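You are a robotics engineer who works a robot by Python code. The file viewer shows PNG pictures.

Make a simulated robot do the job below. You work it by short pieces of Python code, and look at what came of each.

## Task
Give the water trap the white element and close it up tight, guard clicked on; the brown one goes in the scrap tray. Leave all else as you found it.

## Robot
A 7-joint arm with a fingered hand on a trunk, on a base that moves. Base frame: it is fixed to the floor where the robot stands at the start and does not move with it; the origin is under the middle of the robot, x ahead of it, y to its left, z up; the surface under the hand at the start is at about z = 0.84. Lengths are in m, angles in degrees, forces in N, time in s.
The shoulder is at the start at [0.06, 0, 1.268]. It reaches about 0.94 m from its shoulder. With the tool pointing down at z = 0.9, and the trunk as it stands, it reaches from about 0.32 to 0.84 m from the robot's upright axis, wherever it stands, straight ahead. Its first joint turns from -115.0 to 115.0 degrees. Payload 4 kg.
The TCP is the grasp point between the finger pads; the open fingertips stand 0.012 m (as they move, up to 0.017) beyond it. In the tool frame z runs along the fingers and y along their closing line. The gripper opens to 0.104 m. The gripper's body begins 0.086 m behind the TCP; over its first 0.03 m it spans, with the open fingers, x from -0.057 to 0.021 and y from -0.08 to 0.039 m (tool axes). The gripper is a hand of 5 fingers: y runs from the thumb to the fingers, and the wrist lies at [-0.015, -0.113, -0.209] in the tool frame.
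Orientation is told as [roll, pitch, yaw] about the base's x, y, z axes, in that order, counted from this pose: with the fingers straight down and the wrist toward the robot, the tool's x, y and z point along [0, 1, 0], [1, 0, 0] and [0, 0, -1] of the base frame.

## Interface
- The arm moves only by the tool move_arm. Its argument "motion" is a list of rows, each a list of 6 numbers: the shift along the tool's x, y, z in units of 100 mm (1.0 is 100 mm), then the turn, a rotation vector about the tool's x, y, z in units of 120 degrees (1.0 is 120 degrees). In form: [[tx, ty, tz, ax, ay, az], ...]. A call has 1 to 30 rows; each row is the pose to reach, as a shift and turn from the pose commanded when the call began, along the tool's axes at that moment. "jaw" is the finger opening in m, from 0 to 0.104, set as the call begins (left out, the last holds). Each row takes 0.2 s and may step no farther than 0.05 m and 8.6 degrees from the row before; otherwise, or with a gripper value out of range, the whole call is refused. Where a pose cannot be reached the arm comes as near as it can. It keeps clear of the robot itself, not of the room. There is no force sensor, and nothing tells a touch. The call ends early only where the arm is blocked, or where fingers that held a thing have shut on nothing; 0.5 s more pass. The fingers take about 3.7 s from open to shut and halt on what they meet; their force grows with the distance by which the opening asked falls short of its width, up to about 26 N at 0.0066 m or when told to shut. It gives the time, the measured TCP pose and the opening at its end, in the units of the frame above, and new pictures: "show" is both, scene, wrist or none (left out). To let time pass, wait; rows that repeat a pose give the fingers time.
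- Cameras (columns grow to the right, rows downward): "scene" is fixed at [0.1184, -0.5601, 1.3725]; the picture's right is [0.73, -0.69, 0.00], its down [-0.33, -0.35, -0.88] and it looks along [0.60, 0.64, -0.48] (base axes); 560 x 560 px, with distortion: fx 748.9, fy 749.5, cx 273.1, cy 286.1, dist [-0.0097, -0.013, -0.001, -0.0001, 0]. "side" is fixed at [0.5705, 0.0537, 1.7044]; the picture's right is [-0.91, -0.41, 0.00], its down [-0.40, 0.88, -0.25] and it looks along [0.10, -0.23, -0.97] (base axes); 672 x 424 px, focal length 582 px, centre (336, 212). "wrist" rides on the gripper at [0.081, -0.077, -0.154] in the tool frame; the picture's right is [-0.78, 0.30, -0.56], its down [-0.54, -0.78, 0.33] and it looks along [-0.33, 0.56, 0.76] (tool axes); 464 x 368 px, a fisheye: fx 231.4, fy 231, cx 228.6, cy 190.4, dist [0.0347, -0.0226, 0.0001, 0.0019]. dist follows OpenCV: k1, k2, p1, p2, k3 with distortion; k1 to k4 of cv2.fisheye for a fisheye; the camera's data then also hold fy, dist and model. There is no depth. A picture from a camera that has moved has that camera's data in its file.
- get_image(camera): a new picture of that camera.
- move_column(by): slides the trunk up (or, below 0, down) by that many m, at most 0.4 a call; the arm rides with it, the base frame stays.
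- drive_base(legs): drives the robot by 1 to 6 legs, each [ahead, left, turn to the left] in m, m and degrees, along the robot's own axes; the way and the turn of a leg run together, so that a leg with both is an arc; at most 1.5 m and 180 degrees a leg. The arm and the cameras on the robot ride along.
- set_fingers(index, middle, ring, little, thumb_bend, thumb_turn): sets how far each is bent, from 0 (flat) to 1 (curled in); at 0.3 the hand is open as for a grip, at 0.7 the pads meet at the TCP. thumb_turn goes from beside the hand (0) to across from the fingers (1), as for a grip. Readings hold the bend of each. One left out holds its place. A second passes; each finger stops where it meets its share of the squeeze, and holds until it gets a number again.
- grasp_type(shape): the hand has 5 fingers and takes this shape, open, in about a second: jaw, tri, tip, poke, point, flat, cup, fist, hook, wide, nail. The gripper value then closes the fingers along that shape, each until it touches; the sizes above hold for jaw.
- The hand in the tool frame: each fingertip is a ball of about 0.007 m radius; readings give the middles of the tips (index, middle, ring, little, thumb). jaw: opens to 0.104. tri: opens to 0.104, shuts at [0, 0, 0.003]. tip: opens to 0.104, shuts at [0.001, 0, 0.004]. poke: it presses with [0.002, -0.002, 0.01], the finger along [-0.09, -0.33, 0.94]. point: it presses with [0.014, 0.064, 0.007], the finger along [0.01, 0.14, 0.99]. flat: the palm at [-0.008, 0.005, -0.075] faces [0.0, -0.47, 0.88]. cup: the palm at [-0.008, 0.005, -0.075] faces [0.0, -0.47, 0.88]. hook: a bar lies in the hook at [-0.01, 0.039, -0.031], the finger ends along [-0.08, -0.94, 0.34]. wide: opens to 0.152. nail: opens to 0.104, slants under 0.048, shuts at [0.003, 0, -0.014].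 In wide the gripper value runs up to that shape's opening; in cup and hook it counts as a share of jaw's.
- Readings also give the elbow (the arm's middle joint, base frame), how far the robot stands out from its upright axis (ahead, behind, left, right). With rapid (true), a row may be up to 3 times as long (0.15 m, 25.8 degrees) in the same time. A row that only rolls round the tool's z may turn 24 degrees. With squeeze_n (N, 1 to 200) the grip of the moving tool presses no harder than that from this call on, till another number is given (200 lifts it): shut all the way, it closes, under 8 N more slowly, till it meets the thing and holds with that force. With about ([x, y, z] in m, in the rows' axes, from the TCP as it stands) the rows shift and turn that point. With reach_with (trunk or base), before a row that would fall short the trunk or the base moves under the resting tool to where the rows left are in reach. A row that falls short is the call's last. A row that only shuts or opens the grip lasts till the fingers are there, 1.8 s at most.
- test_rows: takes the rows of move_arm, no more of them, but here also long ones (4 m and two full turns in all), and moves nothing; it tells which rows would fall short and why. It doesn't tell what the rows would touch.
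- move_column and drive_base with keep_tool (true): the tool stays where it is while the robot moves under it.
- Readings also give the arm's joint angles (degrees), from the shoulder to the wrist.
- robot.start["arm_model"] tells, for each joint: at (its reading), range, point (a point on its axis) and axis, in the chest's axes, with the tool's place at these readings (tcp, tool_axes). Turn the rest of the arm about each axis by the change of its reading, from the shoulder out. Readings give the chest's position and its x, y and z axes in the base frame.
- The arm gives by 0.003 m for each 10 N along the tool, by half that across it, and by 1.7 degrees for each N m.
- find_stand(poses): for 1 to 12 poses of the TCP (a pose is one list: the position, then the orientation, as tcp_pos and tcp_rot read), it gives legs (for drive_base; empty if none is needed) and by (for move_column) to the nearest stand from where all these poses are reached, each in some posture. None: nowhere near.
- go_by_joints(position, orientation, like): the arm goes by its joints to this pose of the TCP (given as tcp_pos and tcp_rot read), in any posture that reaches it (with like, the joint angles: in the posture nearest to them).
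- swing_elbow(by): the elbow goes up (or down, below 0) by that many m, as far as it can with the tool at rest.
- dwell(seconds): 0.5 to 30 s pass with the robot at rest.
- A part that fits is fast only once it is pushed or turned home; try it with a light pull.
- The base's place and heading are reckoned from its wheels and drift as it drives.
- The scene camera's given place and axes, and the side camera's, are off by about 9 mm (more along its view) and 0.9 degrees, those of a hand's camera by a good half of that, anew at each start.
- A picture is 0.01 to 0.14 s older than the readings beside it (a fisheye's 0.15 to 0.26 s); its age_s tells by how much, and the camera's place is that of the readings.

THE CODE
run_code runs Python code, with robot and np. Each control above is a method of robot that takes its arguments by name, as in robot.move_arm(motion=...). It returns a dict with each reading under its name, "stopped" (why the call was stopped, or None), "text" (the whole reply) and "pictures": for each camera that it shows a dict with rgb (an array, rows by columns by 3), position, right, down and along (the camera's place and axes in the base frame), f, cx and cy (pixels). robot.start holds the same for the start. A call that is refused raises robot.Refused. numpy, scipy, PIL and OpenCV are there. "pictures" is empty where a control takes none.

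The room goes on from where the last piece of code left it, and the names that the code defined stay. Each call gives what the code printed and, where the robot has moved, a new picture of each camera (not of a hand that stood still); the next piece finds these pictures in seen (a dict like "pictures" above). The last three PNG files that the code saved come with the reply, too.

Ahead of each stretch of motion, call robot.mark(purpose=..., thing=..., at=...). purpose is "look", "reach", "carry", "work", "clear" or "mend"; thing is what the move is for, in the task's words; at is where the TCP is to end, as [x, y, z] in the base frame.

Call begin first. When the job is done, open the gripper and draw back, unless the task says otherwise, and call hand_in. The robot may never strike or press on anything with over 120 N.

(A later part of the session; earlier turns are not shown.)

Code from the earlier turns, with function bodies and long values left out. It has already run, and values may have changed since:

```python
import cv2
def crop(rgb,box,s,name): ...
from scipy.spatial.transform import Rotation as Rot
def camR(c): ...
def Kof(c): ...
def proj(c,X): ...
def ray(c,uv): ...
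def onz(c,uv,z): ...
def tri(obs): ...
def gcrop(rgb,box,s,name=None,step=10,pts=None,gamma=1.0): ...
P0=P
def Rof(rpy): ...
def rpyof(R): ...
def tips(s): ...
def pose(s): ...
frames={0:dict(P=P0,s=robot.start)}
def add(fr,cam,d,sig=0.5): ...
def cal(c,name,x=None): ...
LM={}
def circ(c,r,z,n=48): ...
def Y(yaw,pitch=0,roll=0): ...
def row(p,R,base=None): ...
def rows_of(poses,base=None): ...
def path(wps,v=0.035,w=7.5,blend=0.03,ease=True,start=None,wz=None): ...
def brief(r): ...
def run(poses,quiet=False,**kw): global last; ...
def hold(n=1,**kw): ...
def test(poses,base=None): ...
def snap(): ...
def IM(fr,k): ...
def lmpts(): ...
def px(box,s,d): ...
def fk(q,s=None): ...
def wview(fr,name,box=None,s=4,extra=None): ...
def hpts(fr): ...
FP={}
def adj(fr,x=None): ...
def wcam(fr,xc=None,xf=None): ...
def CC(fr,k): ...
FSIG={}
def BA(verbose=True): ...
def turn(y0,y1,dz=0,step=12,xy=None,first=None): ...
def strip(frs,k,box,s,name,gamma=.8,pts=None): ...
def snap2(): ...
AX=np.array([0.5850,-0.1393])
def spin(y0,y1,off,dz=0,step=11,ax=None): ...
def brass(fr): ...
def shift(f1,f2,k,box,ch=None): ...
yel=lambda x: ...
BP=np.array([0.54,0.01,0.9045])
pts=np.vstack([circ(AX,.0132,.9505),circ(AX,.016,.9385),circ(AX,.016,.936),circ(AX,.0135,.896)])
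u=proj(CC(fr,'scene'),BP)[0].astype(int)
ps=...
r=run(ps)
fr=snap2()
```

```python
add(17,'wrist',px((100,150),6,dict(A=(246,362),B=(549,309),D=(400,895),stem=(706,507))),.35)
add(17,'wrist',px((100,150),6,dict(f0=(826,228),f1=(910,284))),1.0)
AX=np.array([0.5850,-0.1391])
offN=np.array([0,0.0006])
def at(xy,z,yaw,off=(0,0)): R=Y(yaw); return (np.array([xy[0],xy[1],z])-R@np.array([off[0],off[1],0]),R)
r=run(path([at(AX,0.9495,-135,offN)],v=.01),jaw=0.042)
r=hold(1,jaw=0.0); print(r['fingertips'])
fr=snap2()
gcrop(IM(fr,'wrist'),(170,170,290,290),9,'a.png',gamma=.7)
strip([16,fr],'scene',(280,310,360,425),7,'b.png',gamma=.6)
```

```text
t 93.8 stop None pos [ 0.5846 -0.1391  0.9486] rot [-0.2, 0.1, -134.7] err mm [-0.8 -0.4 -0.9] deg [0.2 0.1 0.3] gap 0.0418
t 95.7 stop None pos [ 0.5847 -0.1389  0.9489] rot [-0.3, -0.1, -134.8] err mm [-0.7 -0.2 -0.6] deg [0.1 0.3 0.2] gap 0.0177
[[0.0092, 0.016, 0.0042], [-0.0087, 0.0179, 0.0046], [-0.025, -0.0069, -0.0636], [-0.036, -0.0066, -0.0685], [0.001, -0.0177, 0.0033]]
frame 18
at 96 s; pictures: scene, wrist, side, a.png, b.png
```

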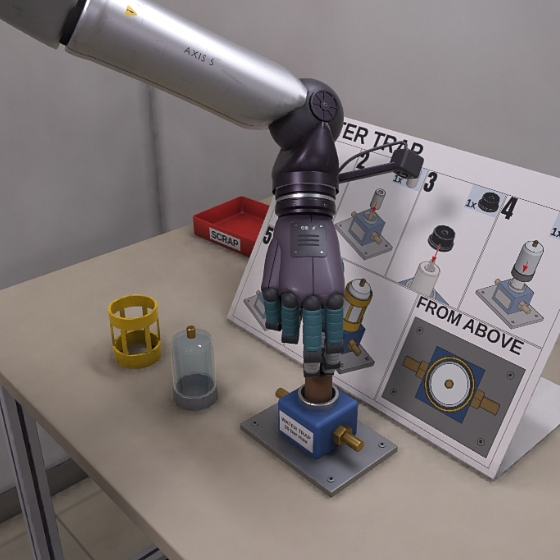

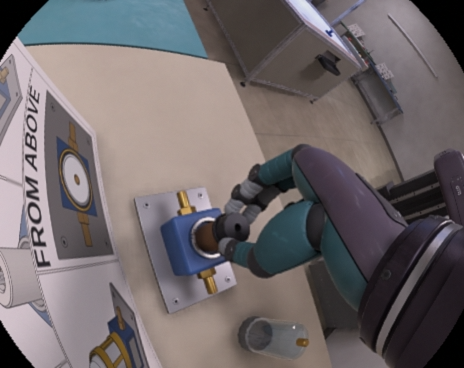

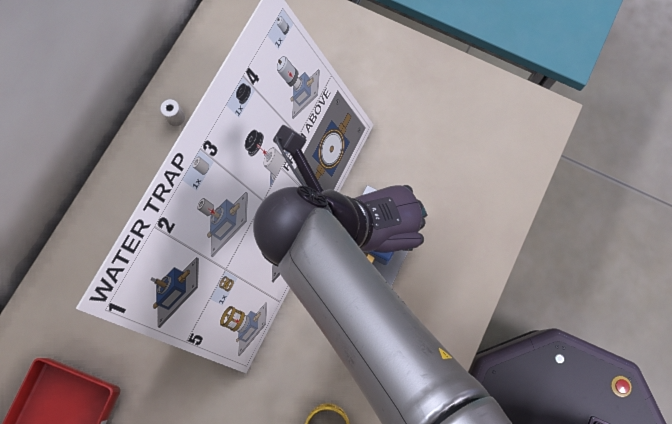

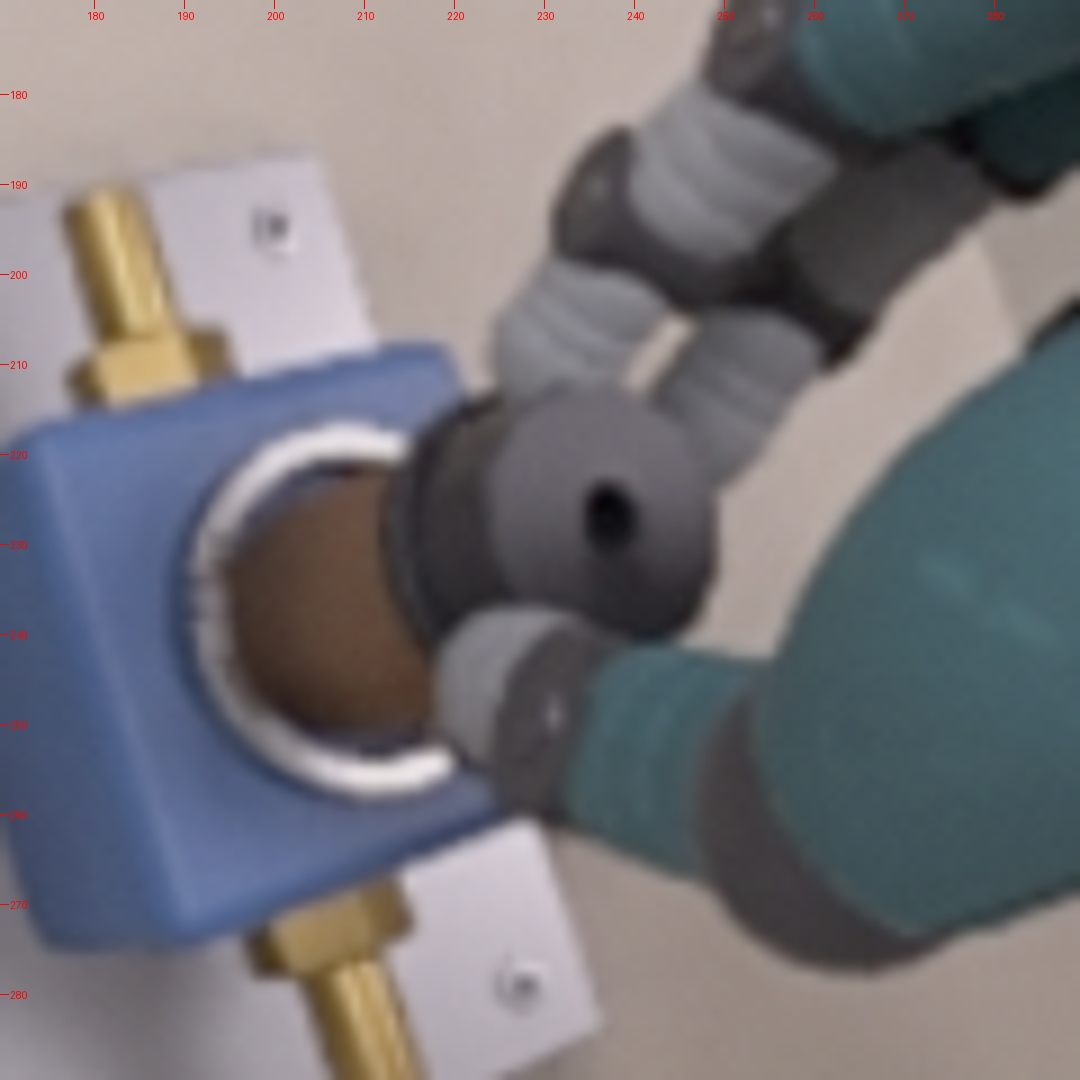

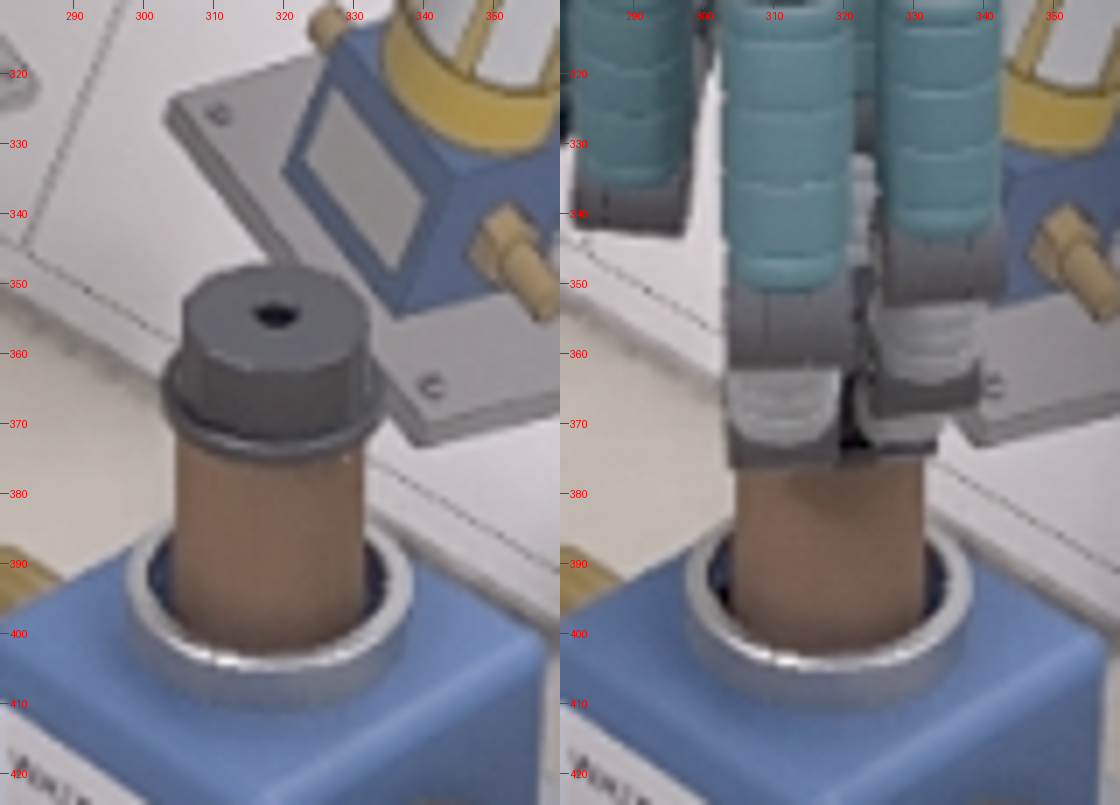

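```python
robot.mark(purpose='work',thing='black nut',at=[*AX,0.9525])
r=run(spin(-135,150,offN,dz=.003,step=10.5)); print(r['joint angles'],r['fingertips'])
fr=snap2()
strip([18,fr],'wrist',(190,180,280,280),7,'a.png',gamma=.7)
strip([16,fr],'scene',(280,310,360,425),7,'b.png',gamma=.6)
print(shift(16,fr,'scene',(311,349,327,360)))
```

```text
t 102.1 stop None pos [ 0.5835 -0.1424  0.9511] rot [0.0, -0.2, 150.0] err mm [-2.  -3.  -1.4] deg [0.1 0.2 0. ] gap 0.017
[7.5, 82.8, -28.5, 37.4, -145.9, -101.5, 3.4] [[0.0079, 0.0144, 0.0041], [-0.0099, 0.0174, 0.0031], [-0.025, -0.0044, -0.0655], [-0.0371, -0.0049, -0.0701], [-0.0015, -0.0189, 0.0029]]
frame 19
(array([ 0.55, -0.58]), 0.828)
at 102 s; pictures: scene, wrist, side, a.png, b.png
```

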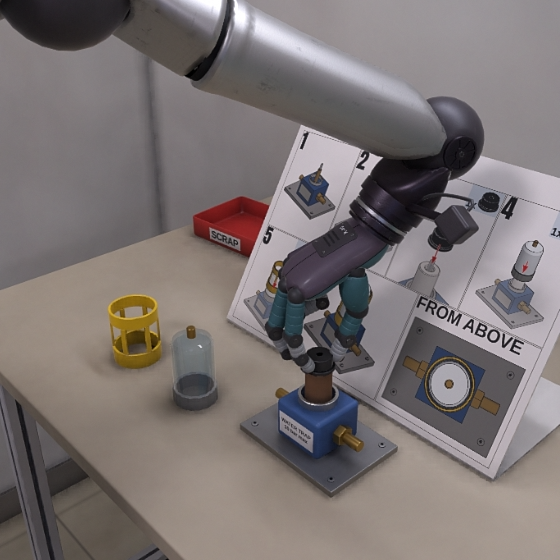

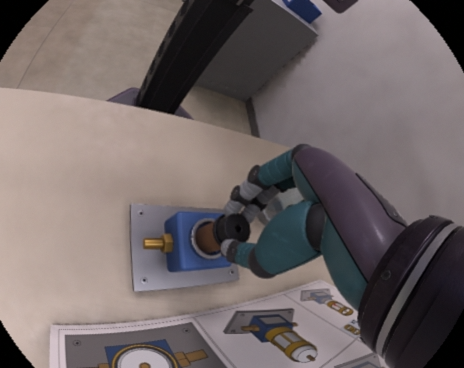

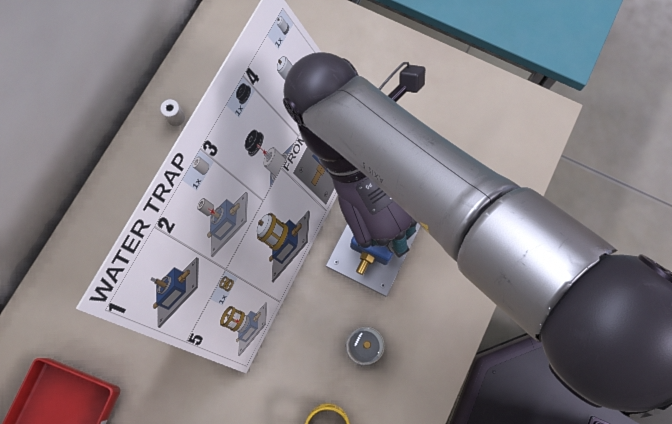

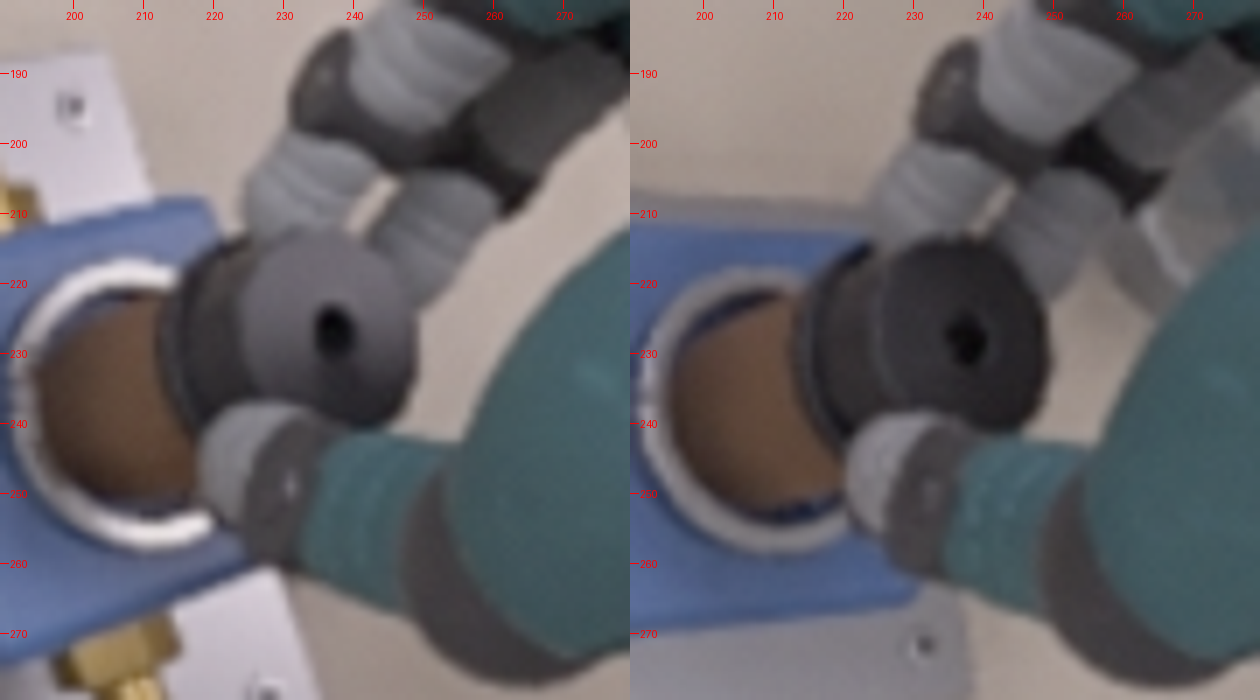

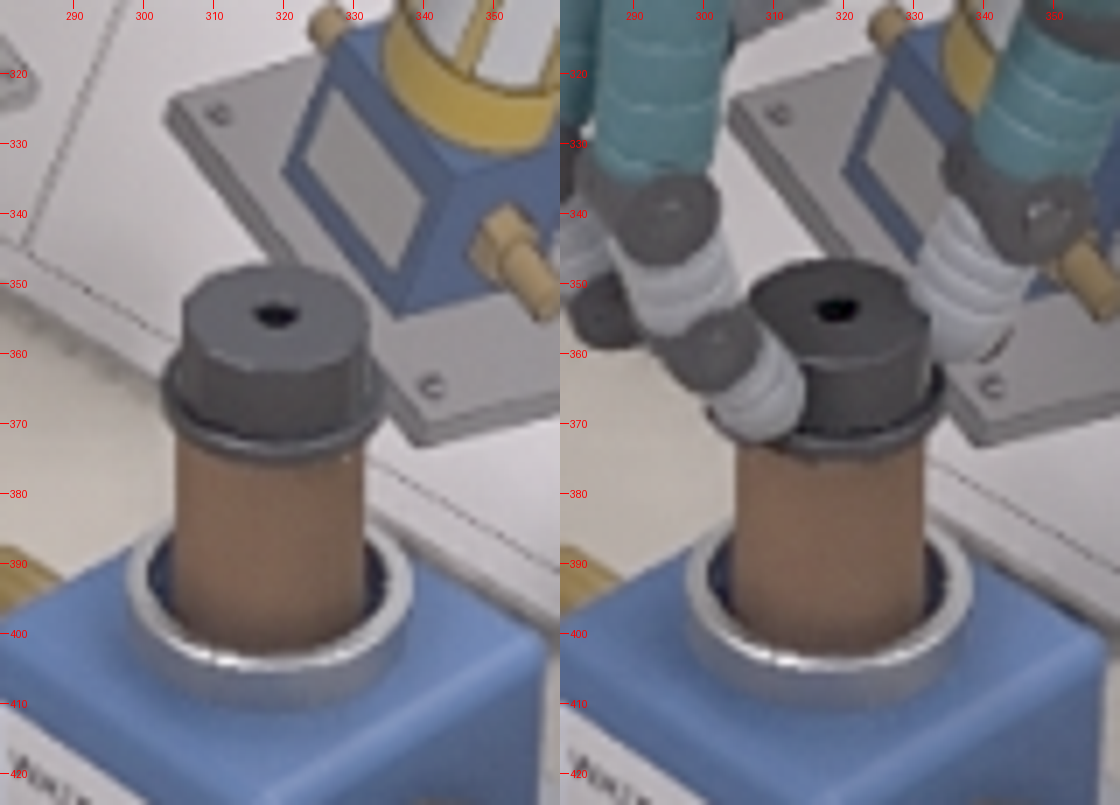

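```python
from scipy import ndimage as ndi
def blob(img,uv,rad=3.5,sg=0.9):
    g=img.astype(float).mean(2); x,y=int(round(uv[0])),int(round(uv[1]))
    if not(10<x<g.shape[1]-11 and 10<y<g.shape[0]-11): return None,0
    p=g[y-10:y+11,x-10:x+11]; L=ndi.gaussian_laplace(p,sg)/p.mean()
    gx,gy=np.meshgrid(np.arange(-rad,rad+.01,.05),np.arange(-rad,rad+.01,.05))
    v=ndi.map_coordinates(L,[gy+10,gx+10],order=3); i=np.argmax(v)
    return np.array([x+gx.flat[i],y+gy.flat[i]]),v.flat[i]
def screws(fr,names):
    d={}
    for n in names:
        u,s=blob(IM(fr,'wrist'),proj(CC(fr,'wrist'),LM[n])[0]); d[n]=u
    return d
add(18,'wrist',screws(18,'ABCD'),.35); add(19,'wrist',screws(19,'ABD'),.35); add(14,'wrist',screws(14,'BCD'),.35); add(15,'wrist',screws(15,'AB'),.35)
add(18,'wrist',dict(tnut=blob(IM(18,'wrist'),(237.4,226.8),sg=2.2)[0]),.5)
add(16,'scene',dict(tnut=(318.8,354.6)),.3); add(16,'side',dict(tnut=(381.7,222.6)),.4); add(17,'wrist',dict(tnut=(218.1,233.8)),.4)
BA()
for f in (2,6,7,8,10,11,12,13,14,15,17,18,19):
    p,R,_,p0=adj(f); print(f,round(frames[f]['s']['tcp_rot'][2]),'axis in tool',np.round(1e3*(R.T@(LM['stem']-p))[:2],1),'true',p,'read',p0)
```

```text
0 side rms 0.22 {}
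0 scene rms 0.50 {}
0 wrist rms 1.01 {}
1 wrist rms 0.68 {}
1 scene rms 1.26 {}
1 side rms 0.09 {}
2 wrist rms 0.27 {}
5 wrist rms 0.61 {'C': (0.6, -0.9), 'f4': (-2.0, 0.4)}
5 scene rms 0.96 {}
7 wrist rms 0.17 {}
6 wrist rms 0.17 {}
8 wrist rms 0.07 {}
10 wrist rms 0.10 {}
11 wrist rms 0.38 {}
12 wrist rms 0.17 {}
13 wrist rms 0.38 {}
17 wrist rms 0.78 {'A': (-0.7, 0.2)}
18 wrist rms 0.41 {'tnut': (-0.4, 1.1)}
19 wrist rms 0.50 {'D': (-0.2, 1.0)}
14 wrist rms 0.26 {}
15 wrist rms 0.13 {}
16 scene rms 0.15 {}
16 side rms 0.02 {}
{'scene': array([ 0.0008, -0.0022,  0.0028, -0.0012,  0.0036,  0.0086]), 'side': array([ 0.0026,  0.0008,  0.0053,  0.0036,  0.0024, -0.0099]), 'wrist': array([-0.0051,  0.0031, -0.0067, -0.0013, -0.006 ,  0.0063])}
{0: [-0.1, -0.1, -0.1, 0.2, 0.8, -0.0], 1: [0.6, -0.2, 0.1, -0.3, -1.0, 0.1], 2: [0.0, -0.3, 0.2, -0.3, 0.1, 0.4], 5: [-0.2, 0.3, 0.1, 0.3, 0.1, 1.4], 6: [0.9, 1.1, -0.4, 0.3, -0.3, -0.3], 7: [-1.0, 0.1, -0.3, 0.1, 0.9, -26.4], 8: [-0.0, 0.5, 0.1, 0.5, 0.1, -0.0], 10: [0.0, 0.5, -0.2, 0.2, 0.0, 0.0], 11: [-1.2, 0.6, 0.3, 0.2, 0.5, -0.5], 12: [-0.4, -0.3, 0.1, -0.2, 0.2, -0.2], 13: [-0.1, -0.3, -0.1, -0.1, 0.1, -0.3], 14: [1.0, -0.7, 0.3, -0.1, -0.4, -0.6], 15: [-0.3, -0.1, -0.0, -0.1, 0.1, 0.0], 16: [0.0, -0.0, -0.0, -0.0, 0.0, -0.0], 17: [-0.1, 0.2, 1.3, 0.3, -0.4, 0.8], 18: [1.1, -0.7, -0.8, -0.7, -0.0, 0.3], 19: [-0.1, -0.4, -0.2, -0.3, 0.2, -1.0]}
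A [ 0.6209 -0.1975  0.8497] [0.0004 0.0004 0.001 ]
BL [0.6756 0.1141 0.8443] [0.0013 0.0014 0.0016]
TL [0.8269 0.1113 1.1053] [0.0021 0.0019 0.002 ]
cB [ 0.5333 -0.2057  0.8474] [0.0006 0.0006 0.0011]
stem [ 0.5853 -0.1383  0.9468] [0.0003 0.0003 0.0008]
tnut [ 0.5854 -0.1384  0.95  ] [0.0004 0.0003 0.0007]
top0 [ 0.5852 -0.1383  0.9898] [0.0003 0.0003 0.0006]
2 0 axis in tool [2.3 1.8] true [ 0.5835 -0.1406  0.9645] read [ 0.5835 -0.1403  0.9643]
6 -135 axis in tool [-1. -1.] true [ 0.5853 -0.1397  0.959 ] read [ 0.5844 -0.1408  0.9594]
7 0 axis in tool [0.9 0.7] true [ 0.5846 -0.1392  0.9597] read [ 0.5856 -0.1393  0.96  ]
8 150 axis in tool [-1.   0.2] true [ 0.585  -0.1394  0.9601] read [ 0.585  -0.1399  0.96  ]
10 0 axis in tool [2.  0.8] true [ 0.5845 -0.1403  0.9631] read [ 0.5845 -0.1408  0.9633]
11 150 axis in tool [0.  0.1] true [ 0.5854 -0.1383  0.9642] read [ 0.5866 -0.1389  0.9639]
12 0 axis in tool [1.4 1.3] true [ 0.584  -0.1397  0.9643] read [ 0.5844 -0.1394  0.9642]
13 150 axis in tool [-2.6  0.5] true [ 0.5844 -0.1408  0.9655] read [ 0.5845 -0.1405  0.9656]
14 0 axis in tool [2.1 0.1] true [ 0.5853 -0.1405  0.9654] read [ 0.5843 -0.1398  0.9651]
15 150 axis in tool [-0.8  0.4] true [ 0.5852 -0.1392  0.9687] read [ 0.5855 -0.1391  0.9687]
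17 -135 axis in tool [-1.4 -0.6] true [ 0.5859 -0.1398  0.9768] read [ 0.586  -0.14    0.9755]
18 -135 axis in tool [-1.3 -0.5] true [ 0.5858 -0.1396  0.9481] read [ 0.5847 -0.1389  0.9489]
19 150 axis in tool [-4.8  0.6] true [ 0.5834 -0.1428  0.9509] read [ 0.5835 -0.1424  0.9511]
at 102 s; pictures: none, as the robot has not moved
```

```python
p0_,R0_=pose(robot.start); c0=P0['wrist']
cam_t=R0_.T@(c0['position']-p0_); cam_R=camR(c0)@R0_
print(cam_t)
def pose_from_cam(c):
    M=camR(c).T@cam_R; u,_,vt=np.linalg.svd(M); R=u@vt; return c['position']-R@cam_t,R
for f in frames:
    p,R=pose_from_cam(frames[f]['P']['wrist']); print(f,p,np.round(rpyof(R),1),frames[f]['s']['tcp_pos'],frames[f]['s']['tcp_rot'])
```

```text
[ 0.082  -0.0763 -0.1556]
0 [ 0.4716 -0.086   1.0973] [ 0.   0.1 -0. ] [0.4716, -0.086, 1.0973] [0.0, 0.1, 0.0]
1 [ 0.5829 -0.1382  1.0139] [ 0.   0.2 -0. ] [0.585, -0.1387, 1.0146] [0.0, 0.2, 0.0]
2 [ 0.5827 -0.1392  0.963 ] [ 0.2  0.2 -0.1] [0.5835, -0.1403, 0.9643] [0.0, 0.2, 0.1]
3 [ 0.5819 -0.1398  0.989 ] [ 0.   0.3 -0. ] [0.5826, -0.1401, 0.9897] [-0.1, 0.2, 0.0]
4 [0.5397 0.1307 0.9081] [0.  0.2 0.1] [0.5406, 0.1298, 0.9088] [-0.1, 0.2, 0.0]
5 [ 0.5846 -0.1379  1.0064] [  -0.2    0.1 -135.1] [0.585, -0.14, 1.0062] [-0.1, 0.0, -135.0]
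6 [ 0.5847 -0.1387  0.9597] [  -0.1    0.1 -134.7] [0.5844, -0.1408, 0.9594] [-0.2, 0.0, -134.8]
7 [ 0.5853 -0.1378  0.9598] [0.  0.4 0.1] [0.5856, -0.1393, 0.96] [-0.2, 0.3, 0.1]
8 [ 0.586  -0.1399  0.9592] [  0.2   0.  149.9] [0.585, -0.1399, 0.96] [-0.1, -0.1, 149.9]
9 [ 0.5859 -0.1401  0.9595] [  0.2  -0.1 149.9] [0.585, -0.14, 0.9603] [-0.1, -0.2, 149.9]
10 [ 0.5834 -0.14    0.9632] [ 0.1  0.3 -0.1] [0.5845, -0.1408, 0.9633] [0.0, 0.1, 0.0]
11 [ 0.5882 -0.1376  0.9615] [  0.3   0.1 149.9] [0.5866, -0.1389, 0.9639] [0.1, 0.1, 150.0]
12 [ 0.5843 -0.1383  0.9631] [ 0.1  0.3 -0.2] [0.5844, -0.1394, 0.9642] [-0.1, 0.2, -0.1]
13 [ 0.5856 -0.1388  0.964 ] [  0.2   0.  149.8] [0.5845, -0.1405, 0.9656] [0.1, -0.1, 149.8]
14 [ 0.5838 -0.1392  0.9631] [0.1 0.4 0.1] [0.5843, -0.1398, 0.9651] [0.0, 0.2, 0.0]
15 [ 0.587 -0.138  0.968] [  0.2   0.3 150. ] [0.5855, -0.1391, 0.9687] [0.0, 0.1, 150.1]
16 [0.5383 0.0117 0.9049] [ 0.2  0.3 -0.1] [0.5382, 0.0106, 0.9043] [0.1, 0.2, 0.0]
17 [ 0.585  -0.1371  0.9735] [  -0.1    0.2 -134.9] [0.586, -0.14, 0.9755] [-0.2, 0.1, -134.7]
18 [ 0.5857 -0.1364  0.9492] [  -0.1    0.1 -135. ] [0.5847, -0.1389, 0.9489] [-0.3, -0.1, -134.8]
19 [ 0.5857 -0.1401  0.9504] [  0.1  -0.  149.9] [0.5835, -0.1424, 0.9511] [0.0, -0.2, 150.0]
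at 102 s; pictures: none, as the robot has not moved
```

```python
cam_t=np.mean([pose(F['s'])[1].T@(F['P']['wrist']['position']-pose(F['s'])[0]) for F in frames.values()],0)
M=np.mean([camR(F['P']['wrist'])@pose(F['s'])[1] for F in frames.values()],0); u,_,vt=np.linalg.svd(M); cam_R=u@vt
print(cam_t)
_pm={}
def pmean(fr):
    if fr not in _pm:
        p1,R1=pose(frames[fr]['s']); p2,R2=pose_from_cam(frames[fr]['P']['wrist'])
        _pm[fr]=((p1+p2)/2,Rot.from_matrix([R1,R2]).mean().as_matrix())
    return _pm[fr]
def adj(fr,x=None):
    x=FP.get(fr,np.zeros(6)) if x is None else x
    p,R=pmean(fr); D=Rot.from_rotvec(x[3:]).as_matrix(); return p+x[:3],D@R,D,p
WI={k:v for k,v in P0['wrist'].items() if k!='rgb'}
def wcam_at(p,R,xc=None):
    c=dict(WI); c['position']=p+R@cam_t; c['right'],c['down'],c['along']=cam_R@R.T
    return cal(c,'wrist',xc)
def wcam(fr,xc=None,xf=None):
    p,R,_,_=adj(fr,xf); return wcam_at(p,R,xc)
for f in range(200): FSIG[f]=np.array([.0005]*3+[.001]*3)
FSIG[7]=FSIG[8]=np.array([.0006]*3+[.002,.002,.02])
BA()
def axin(f):
    p,R,_,p0=adj(f); print(f,round(frames[f]['s']['tcp_rot'][2]),'axis in tool',np.round(1e3*(R.T@(LM['stem']-p))[:2],1),'true',p,np.round(rpyof(R),2),'read',p0)
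for f in (2,5,6,7,8,10,11,12,13,14,15,17,18,19): axin(f)
```

```text
[ 0.0813 -0.0768 -0.1552]
0 side rms 0.23 {}
0 scene rms 0.42 {}
0 wrist rms 0.65 {}
1 wrist rms 0.39 {}
1 scene rms 0.44 {}
1 side rms 0.09 {}
2 wrist rms 0.21 {}
5 wrist rms 0.46 {'C': (0.7, -0.8)}
5 scene rms 1.53 {}
7 wrist rms 0.16 {}
6 wrist rms 0.15 {}
8 wrist rms 0.07 {}
10 wrist rms 0.10 {}
11 wrist rms 0.40 {}
12 wrist rms 0.17 {}
13 wrist rms 0.37 {}
17 wrist rms 0.49 {}
18 wrist rms 0.38 {'tnut': (-0.3, 1.1)}
19 wrist rms 0.55 {'D': (-0.3, 1.2)}
14 wrist rms 0.27 {}
15 wrist rms 0.15 {}
16 scene rms 0.22 {}
16 side rms 0.06 {}
{'scene': array([-0.0002, -0.003 ,  0.0034, -0.002 ,  0.0052,  0.0083]), 'side': array([ 0.0026,  0.0004,  0.0062,  0.0039,  0.0029, -0.0096]), 'wrist': array([-0.0052,  0.0035, -0.0071,  0.    , -0.0034,  0.0074])}
{0: [0.1, -0.1, -0.2, -0.2, 0.2, -0.0], 1: [0.3, -0.3, 0.1, -0.2, -0.3, 0.1], 2: [0.1, -0.1, 0.1, -0.1, 0.0, 0.2], 5: [-0.5, 0.1, 0.3, 0.5, 0.2, 1.0], 6: [0.7, 0.8, -0.3, 0.3, -0.2, -0.1], 7: [-0.6, 0.5, -0.2, 0.6, 0.6, -26.1], 8: [-0.3, -0.0, 0.0, -0.1, 0.3, -0.8], 10: [-0.0, 0.5, -0.1, 0.2, 0.0, 0.0], 11: [-1.2, 0.4, 0.2, 0.1, 0.4, -0.4], 12: [-0.1, -0.0, 0.1, -0.0, 0.0, -0.2], 13: [-0.1, -0.2, -0.1, -0.1, 0.1, -0.2], 14: [0.9, -0.5, 0.1, -0.1, -0.3, -0.4], 15: [-0.2, -0.3, -0.0, -0.1, 0.1, 0.0], 16: [-0.0, -0.0, 0.0, -0.0, 0.0, -0.0], 17: [-0.5, 0.3, 1.0, 0.3, -0.2, 0.5], 18: [1.3, -0.8, -0.6, -0.6, -0.1, 0.1], 19: [0.1, -0.0, -0.1, -0.1, 0.0, -0.6]}
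A [ 0.6208 -0.1981  0.8505] [0.0003 0.0004 0.0009]
BL [0.6757 0.1129 0.845 ] [0.0013 0.0014 0.0016]
TL [0.8267 0.1103 1.1054] [0.002  0.0019 0.0019]
cB [ 0.5332 -0.2063  0.8481] [0.0006 0.0006 0.001 ]
stem [ 0.5853 -0.139   0.9472] [0.0003 0.0002 0.0007]
tnut [ 0.5855 -0.1389  0.9504] [0.0004 0.0003 0.0006]
top0 [ 0.5852 -0.1389  0.9902] [0.0003 0.0002 0.0006]
2 0 axis in tool [0.6 1.7] true [ 0.5836 -0.1396  0.9641] [0.   0.15 0.04] read [ 0.5835 -0.1395  0.964 ]
5 -135 axis in tool [ 0.8 -1. ] true [ 0.5841 -0.1393  1.007 ] [  -0.23    0.01 -134.95] read [ 0.5847 -0.1394  1.0066]
6 -135 axis in tool [-0.2 -0.4] true [ 0.5851 -0.1394  0.9596] [  -0.21    0.04 -134.74] read [ 0.5844 -0.1402  0.9599]
7 0 axis in tool [-1.1  0.1] true [ 0.5853 -0.1378  0.96  ] [-0.13  0.35 -1.34] read [ 0.5859 -0.1383  0.9602]
8 150 axis in tool [-1.1  0. ] true [ 0.5847 -0.1399  0.96  ] [ -0.02  -0.11 149.87] read [ 0.585  -0.1399  0.96  ]
10 0 axis in tool [0.8 0.9] true [ 0.5844 -0.1397  0.9635] [-0.    0.14 -0.01] read [ 0.5844 -0.1402  0.9636]
11 150 axis in tool [ 1.1 -0.2] true [ 0.5857 -0.1379  0.9633] [  0.16   0.02 149.93] read [ 0.5869 -0.1382  0.9631]
12 0 axis in tool [-0.3  0.6] true [ 0.5847 -0.1387  0.9641] [-0.06  0.2  -0.14] read [ 0.5848 -0.1386  0.964 ]
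13 150 axis in tool [-1.2 -0.3] true [ 0.5844 -0.1398  0.9651] [  0.08  -0.08 149.8 ] read [ 0.5846 -0.1396  0.9652]
14 0 axis in tool [ 0.8 -0.1] true [ 0.5854 -0.1398  0.9646] [-0.01  0.21  0.03] read [ 0.5845 -0.1393  0.9645]
15 150 axis in tool [0.3 0.3] true [ 0.5856 -0.1388  0.9687] [  0.02   0.15 150.1 ] read [ 0.5858 -0.1385  0.9687]
17 -135 axis in tool [ 0.6 -0.1] true [ 0.5848 -0.1388  0.9759] [  -0.23    0.1  -134.74] read [ 0.5853 -0.139   0.9749]
18 -135 axis in tool [-0.7  0.8] true [ 0.5863 -0.1389  0.9488] [  -0.26   -0.08 -134.85] read [ 0.585  -0.1381  0.9494]
19 150 axis in tool [-2.4  0.3] true [ 0.5843 -0.1412  0.951 ] [ -0.01  -0.17 149.94] read [ 0.5841 -0.1412  0.9511]
at 102 s; pictures: none, as the robot has not moved
```

```python
AX=np.array([0.5852,-0.1391]); offN=np.array([0,0.0003])
def nuth(fr):
    u,s=blob(IM(fr,'scene'),(318.8,352.5),rad=5,sg=1.8); u0,_=blob(IM(16,'scene'),(318.8,354.6),sg=1.8); return np.round([(u[0]-u0[0]),(u0[1]-u[1])/0.83],2)
print(nuth(19))
def nut_stroke(zg,dz=.0035):
    robot.mark(purpose='reach',thing='black nut',at=[*AX,zg])
    run([at(AX,zg+.0005,150,offN)]*3,jaw=0.040)
    run(spin(150,-135,offN,dz=-.0005,step=15))
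    r=hold(1,jaw=0.0); print(r['fingertips'])
    robot.mark(purpose='work',thing='black nut',at=[*AX,zg+dz])
    r=run(spin(-135,150,offN,dz=dz,step=10.5)); print(r['joint angles'],r['fingertips'])
    fr=snap2(); print(nuth(fr))
    strip([18,fr],'wrist',(190,180,280,280),7,'a.png',gamma=.7)
    strip([16,fr],'scene',(280,310,360,425),7,'b.png',gamma=.6)
nut_stroke(0.9500)
```

```text
[-4.95  7.11]
t 104.1 stop None pos [ 0.585  -0.1391  0.9501] rot [-0.1, 0.2, 150.0] err mm [-0.5  0.2 -0.4] deg [-0.  -0.2  0. ] gap 0.0393
t 109.5 stop None pos [ 0.5858 -0.1398  0.9494] rot [0.0, -0.2, -135.0] err mm [ 0.4 -0.9 -0.6] deg [-0.1  0.1  0. ] gap 0.0393
t 111.2 stop None pos [ 0.5854 -0.1404  0.9502] rot [0.1, -0.4, -135.0] err mm [-0.  -1.5  0.2] deg [-0.4  0.2  0. ] gap 0.0181
[[0.0095, 0.0145, 0.0036], [-0.0097, 0.0183, 0.0048], [-0.0241, -0.0081, -0.0613], [-0.0363, -0.0082, -0.0668], [0.0, -0.0181, 0.0032]]
t 117.6 stop None pos [ 0.5839 -0.1418  0.9508] rot [-0.1, -0.4, 149.5] err mm [-1.6 -2.5 -2.7] deg [ 0.3  0.3 -0.5] gap 0.0166
[8.6, 82.3, -25.3, 37.2, -148.6, -101.3, 4.6] [[0.0094, 0.0137, 0.0045], [-0.0061, 0.0182, 0.0053], [-0.0258, -0.0046, -0.0647], [-0.0375, -0.0066, -0.0698], [-0.0011, -0.0183, 0.0032]]
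frame 20
[-4.95  8.07]
at 118 s; pictures: scene, wrist, side, a.png, b.png
```

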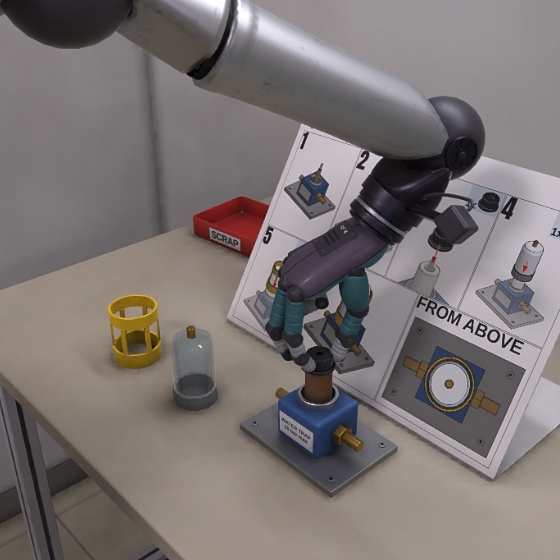

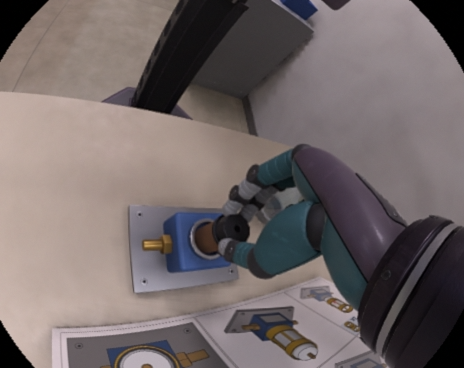

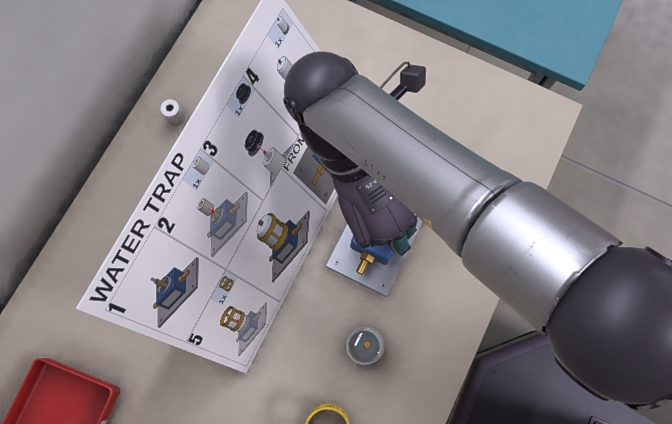

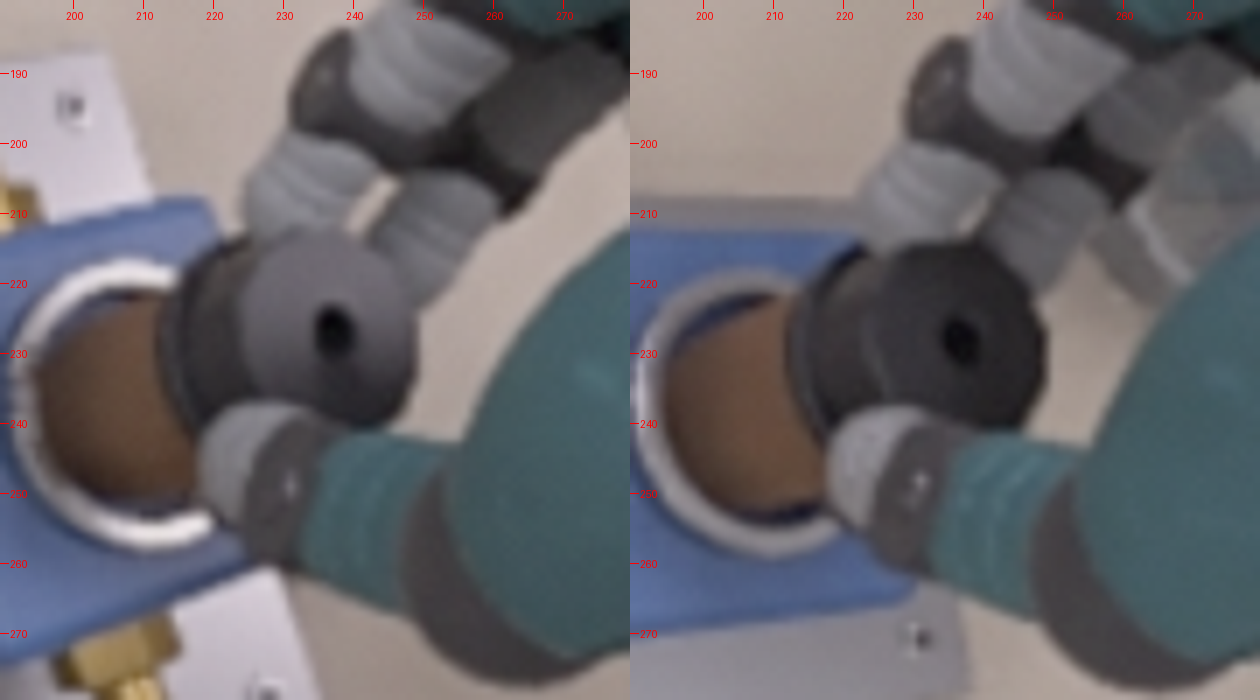

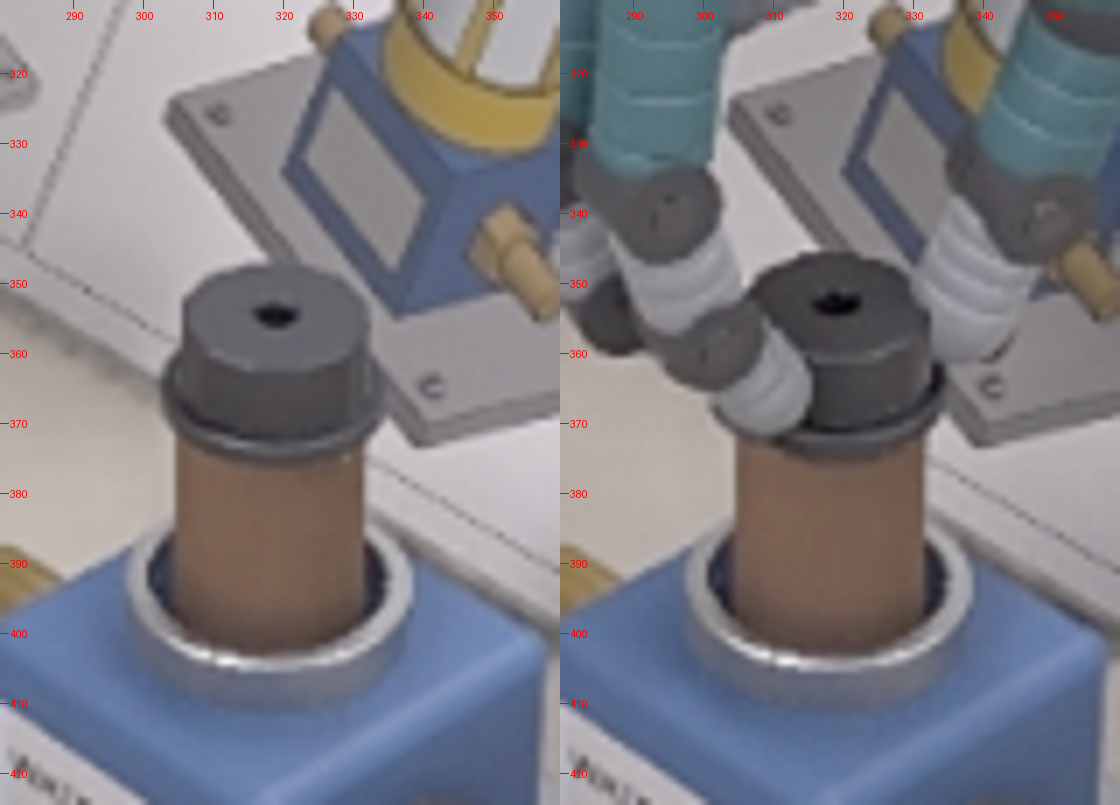

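```python
def nuth(fr):
    g=ndi.gaussian_filter(IM(fr,'scene').astype(float).mean(2),(1,1.6))[346:360,316:323]; y,x=np.unravel_index(np.argmin(g),g.shape)
    u,s=blob(IM(fr,'scene'),(316+x,346+y),rad=1.5,sg=1.5); u0,_=blob(IM(16,'scene'),(318.8,354.6),rad=1.5,sg=1.5); return np.round([(u[0]-u0[0]),(u0[1]-u[1])/0.83],2)
print(nuth(19),nuth(20))
offN=np.array([-0.0015,0.0003])
nut_stroke(0.9508)
```

```text
[0.6  1.08] [0.4  1.93]
t 119.6 stop None pos [ 0.5839 -0.1399  0.9521] rot [0.0, 0.0, 149.9] err mm [-0.8  0.6  0.8] deg [ 0.   0.  -0.1] gap 0.0416
t 124.9 stop None pos [ 0.5873 -0.1409  0.9504] rot [-0.2, 0.0, -135.0] err mm [ 0.8 -1.  -0.4] deg [0.1 0.1 0. ] gap 0.0414
t 126.8 stop None pos [ 0.5872 -0.1414  0.9507] rot [-0.2, -0.3, -135.1] err mm [ 0.7 -1.5 -0.1] deg [-0.1  0.4 -0.1] gap 0.0185
[[0.009, 0.0143, 0.0043], [-0.008, 0.0178, 0.0044], [-0.0249, -0.0071, -0.0621], [-0.0367, -0.0083, -0.0682], [-0.0007, -0.0194, 0.0029]]
t 133.2 stop None pos [ 0.584  -0.1407  0.9516] rot [-0.2, 0.0, 150.1] err mm [-0.7 -0.2 -2.7] deg [ 0.2 -0.1  0.1] gap 0.0168
[7.9, 82.4, -27.2, 37.6, -147.2, -101.2, 3.6] [[0.0101, 0.0142, 0.0033], [-0.0076, 0.0191, 0.0039], [-0.0252, -0.0046, -0.0652], [-0.0369, -0.0046, -0.0712], [0.0012, -0.0175, 0.0022]]
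frame 21
[0.9  3.13]
at 133 s; pictures: scene, wrist, side, a.png, b.png
```

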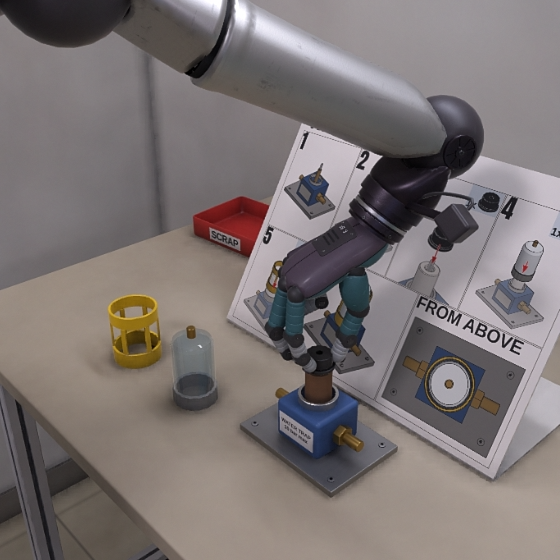

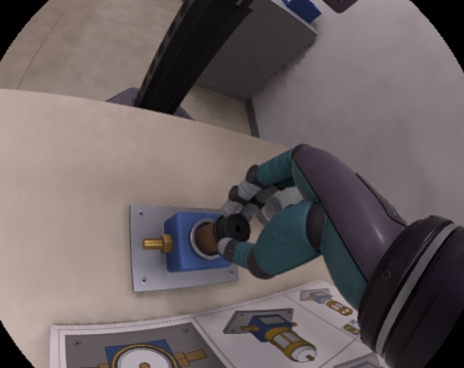

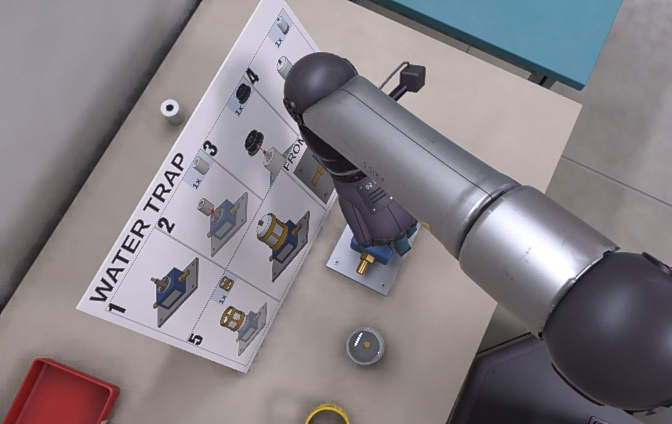

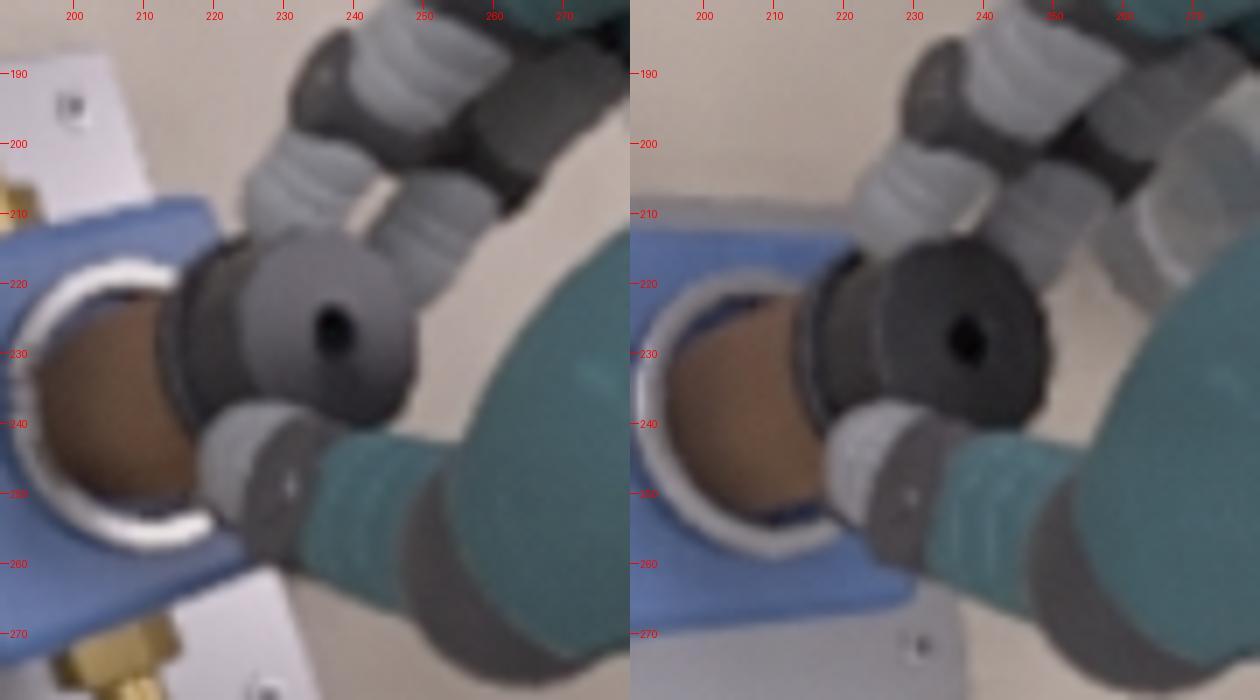

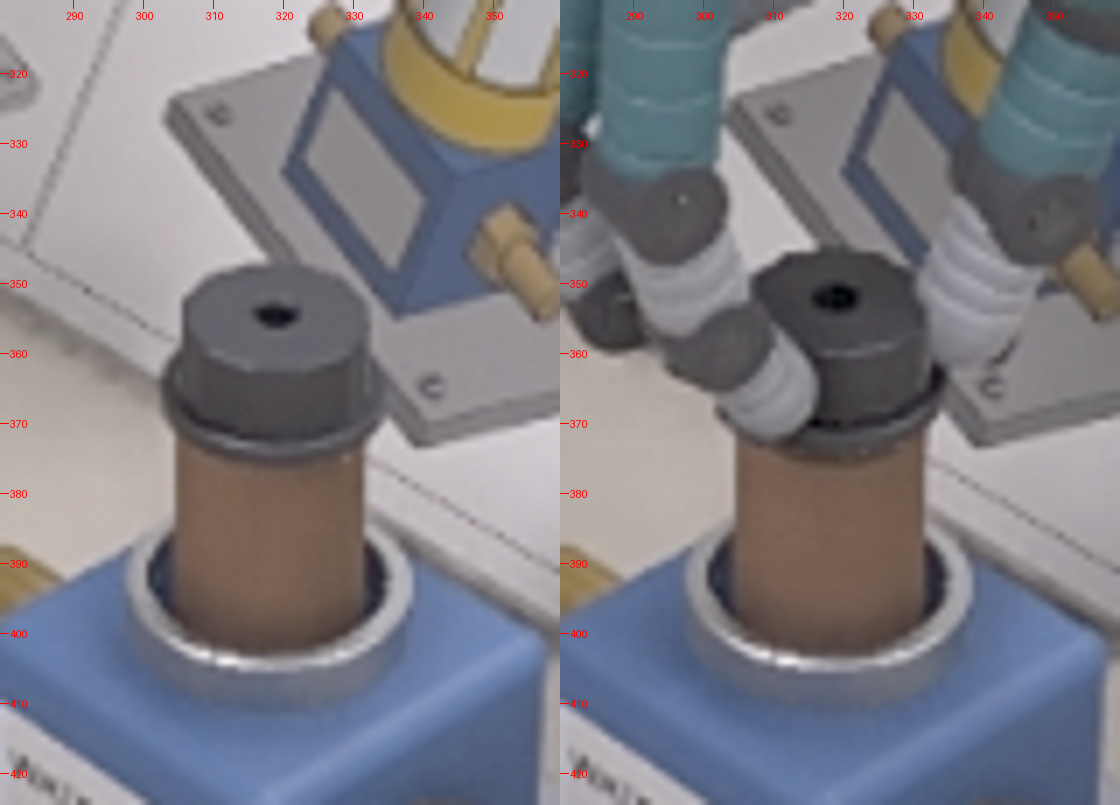

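```python
nut_stroke(0.9518)
```

```text
t 135.2 stop None pos [ 0.5856 -0.1404  0.9515] rot [0.0, 0.2, 150.1] err mm [ 0.9  0.1 -0.8] deg [-0.1 -0.2  0.1] gap 0.0391
t 140.6 stop None pos [ 0.5866 -0.1402  0.9502] rot [-0.3, -0.2, -135.1] err mm [ 0.1 -0.3 -1.6] deg [ 0.1  0.4 -0.1] gap 0.0391
t 142.3 stop None pos [ 0.5867 -0.1401  0.9507] rot [-0.1, -0.4, -135.0] err mm [ 0.2 -0.2 -1.1] deg [-0.2  0.4 -0. ] gap 0.0202
[[0.0101, 0.015, 0.0041], [-0.0082, 0.018, 0.0035], [-0.025, -0.0073, -0.0609], [-0.0356, -0.0076, -0.0671], [-0.0002, -0.0182, 0.0028]]
t 148.8 stop None pos [ 0.5849 -0.1435  0.953 ] rot [0.1, -0.3, 150.0] err mm [ 0.2 -3.  -2.3] deg [0.1 0.3 0. ] gap 0.017
[8.3, 82.2, -25.8, 37.4, -148.5, -101.3, 4.2] [[0.0101, 0.0141, 0.0042], [-0.0077, 0.0188, 0.0042], [-0.0246, -0.0038, -0.065], [-0.037, -0.0049, -0.0711], [0.0002, -0.0169, 0.0021]]
frame 22
[0.5  3.37]
at 149 s; pictures: scene, wrist, side, a.png, b.png
```

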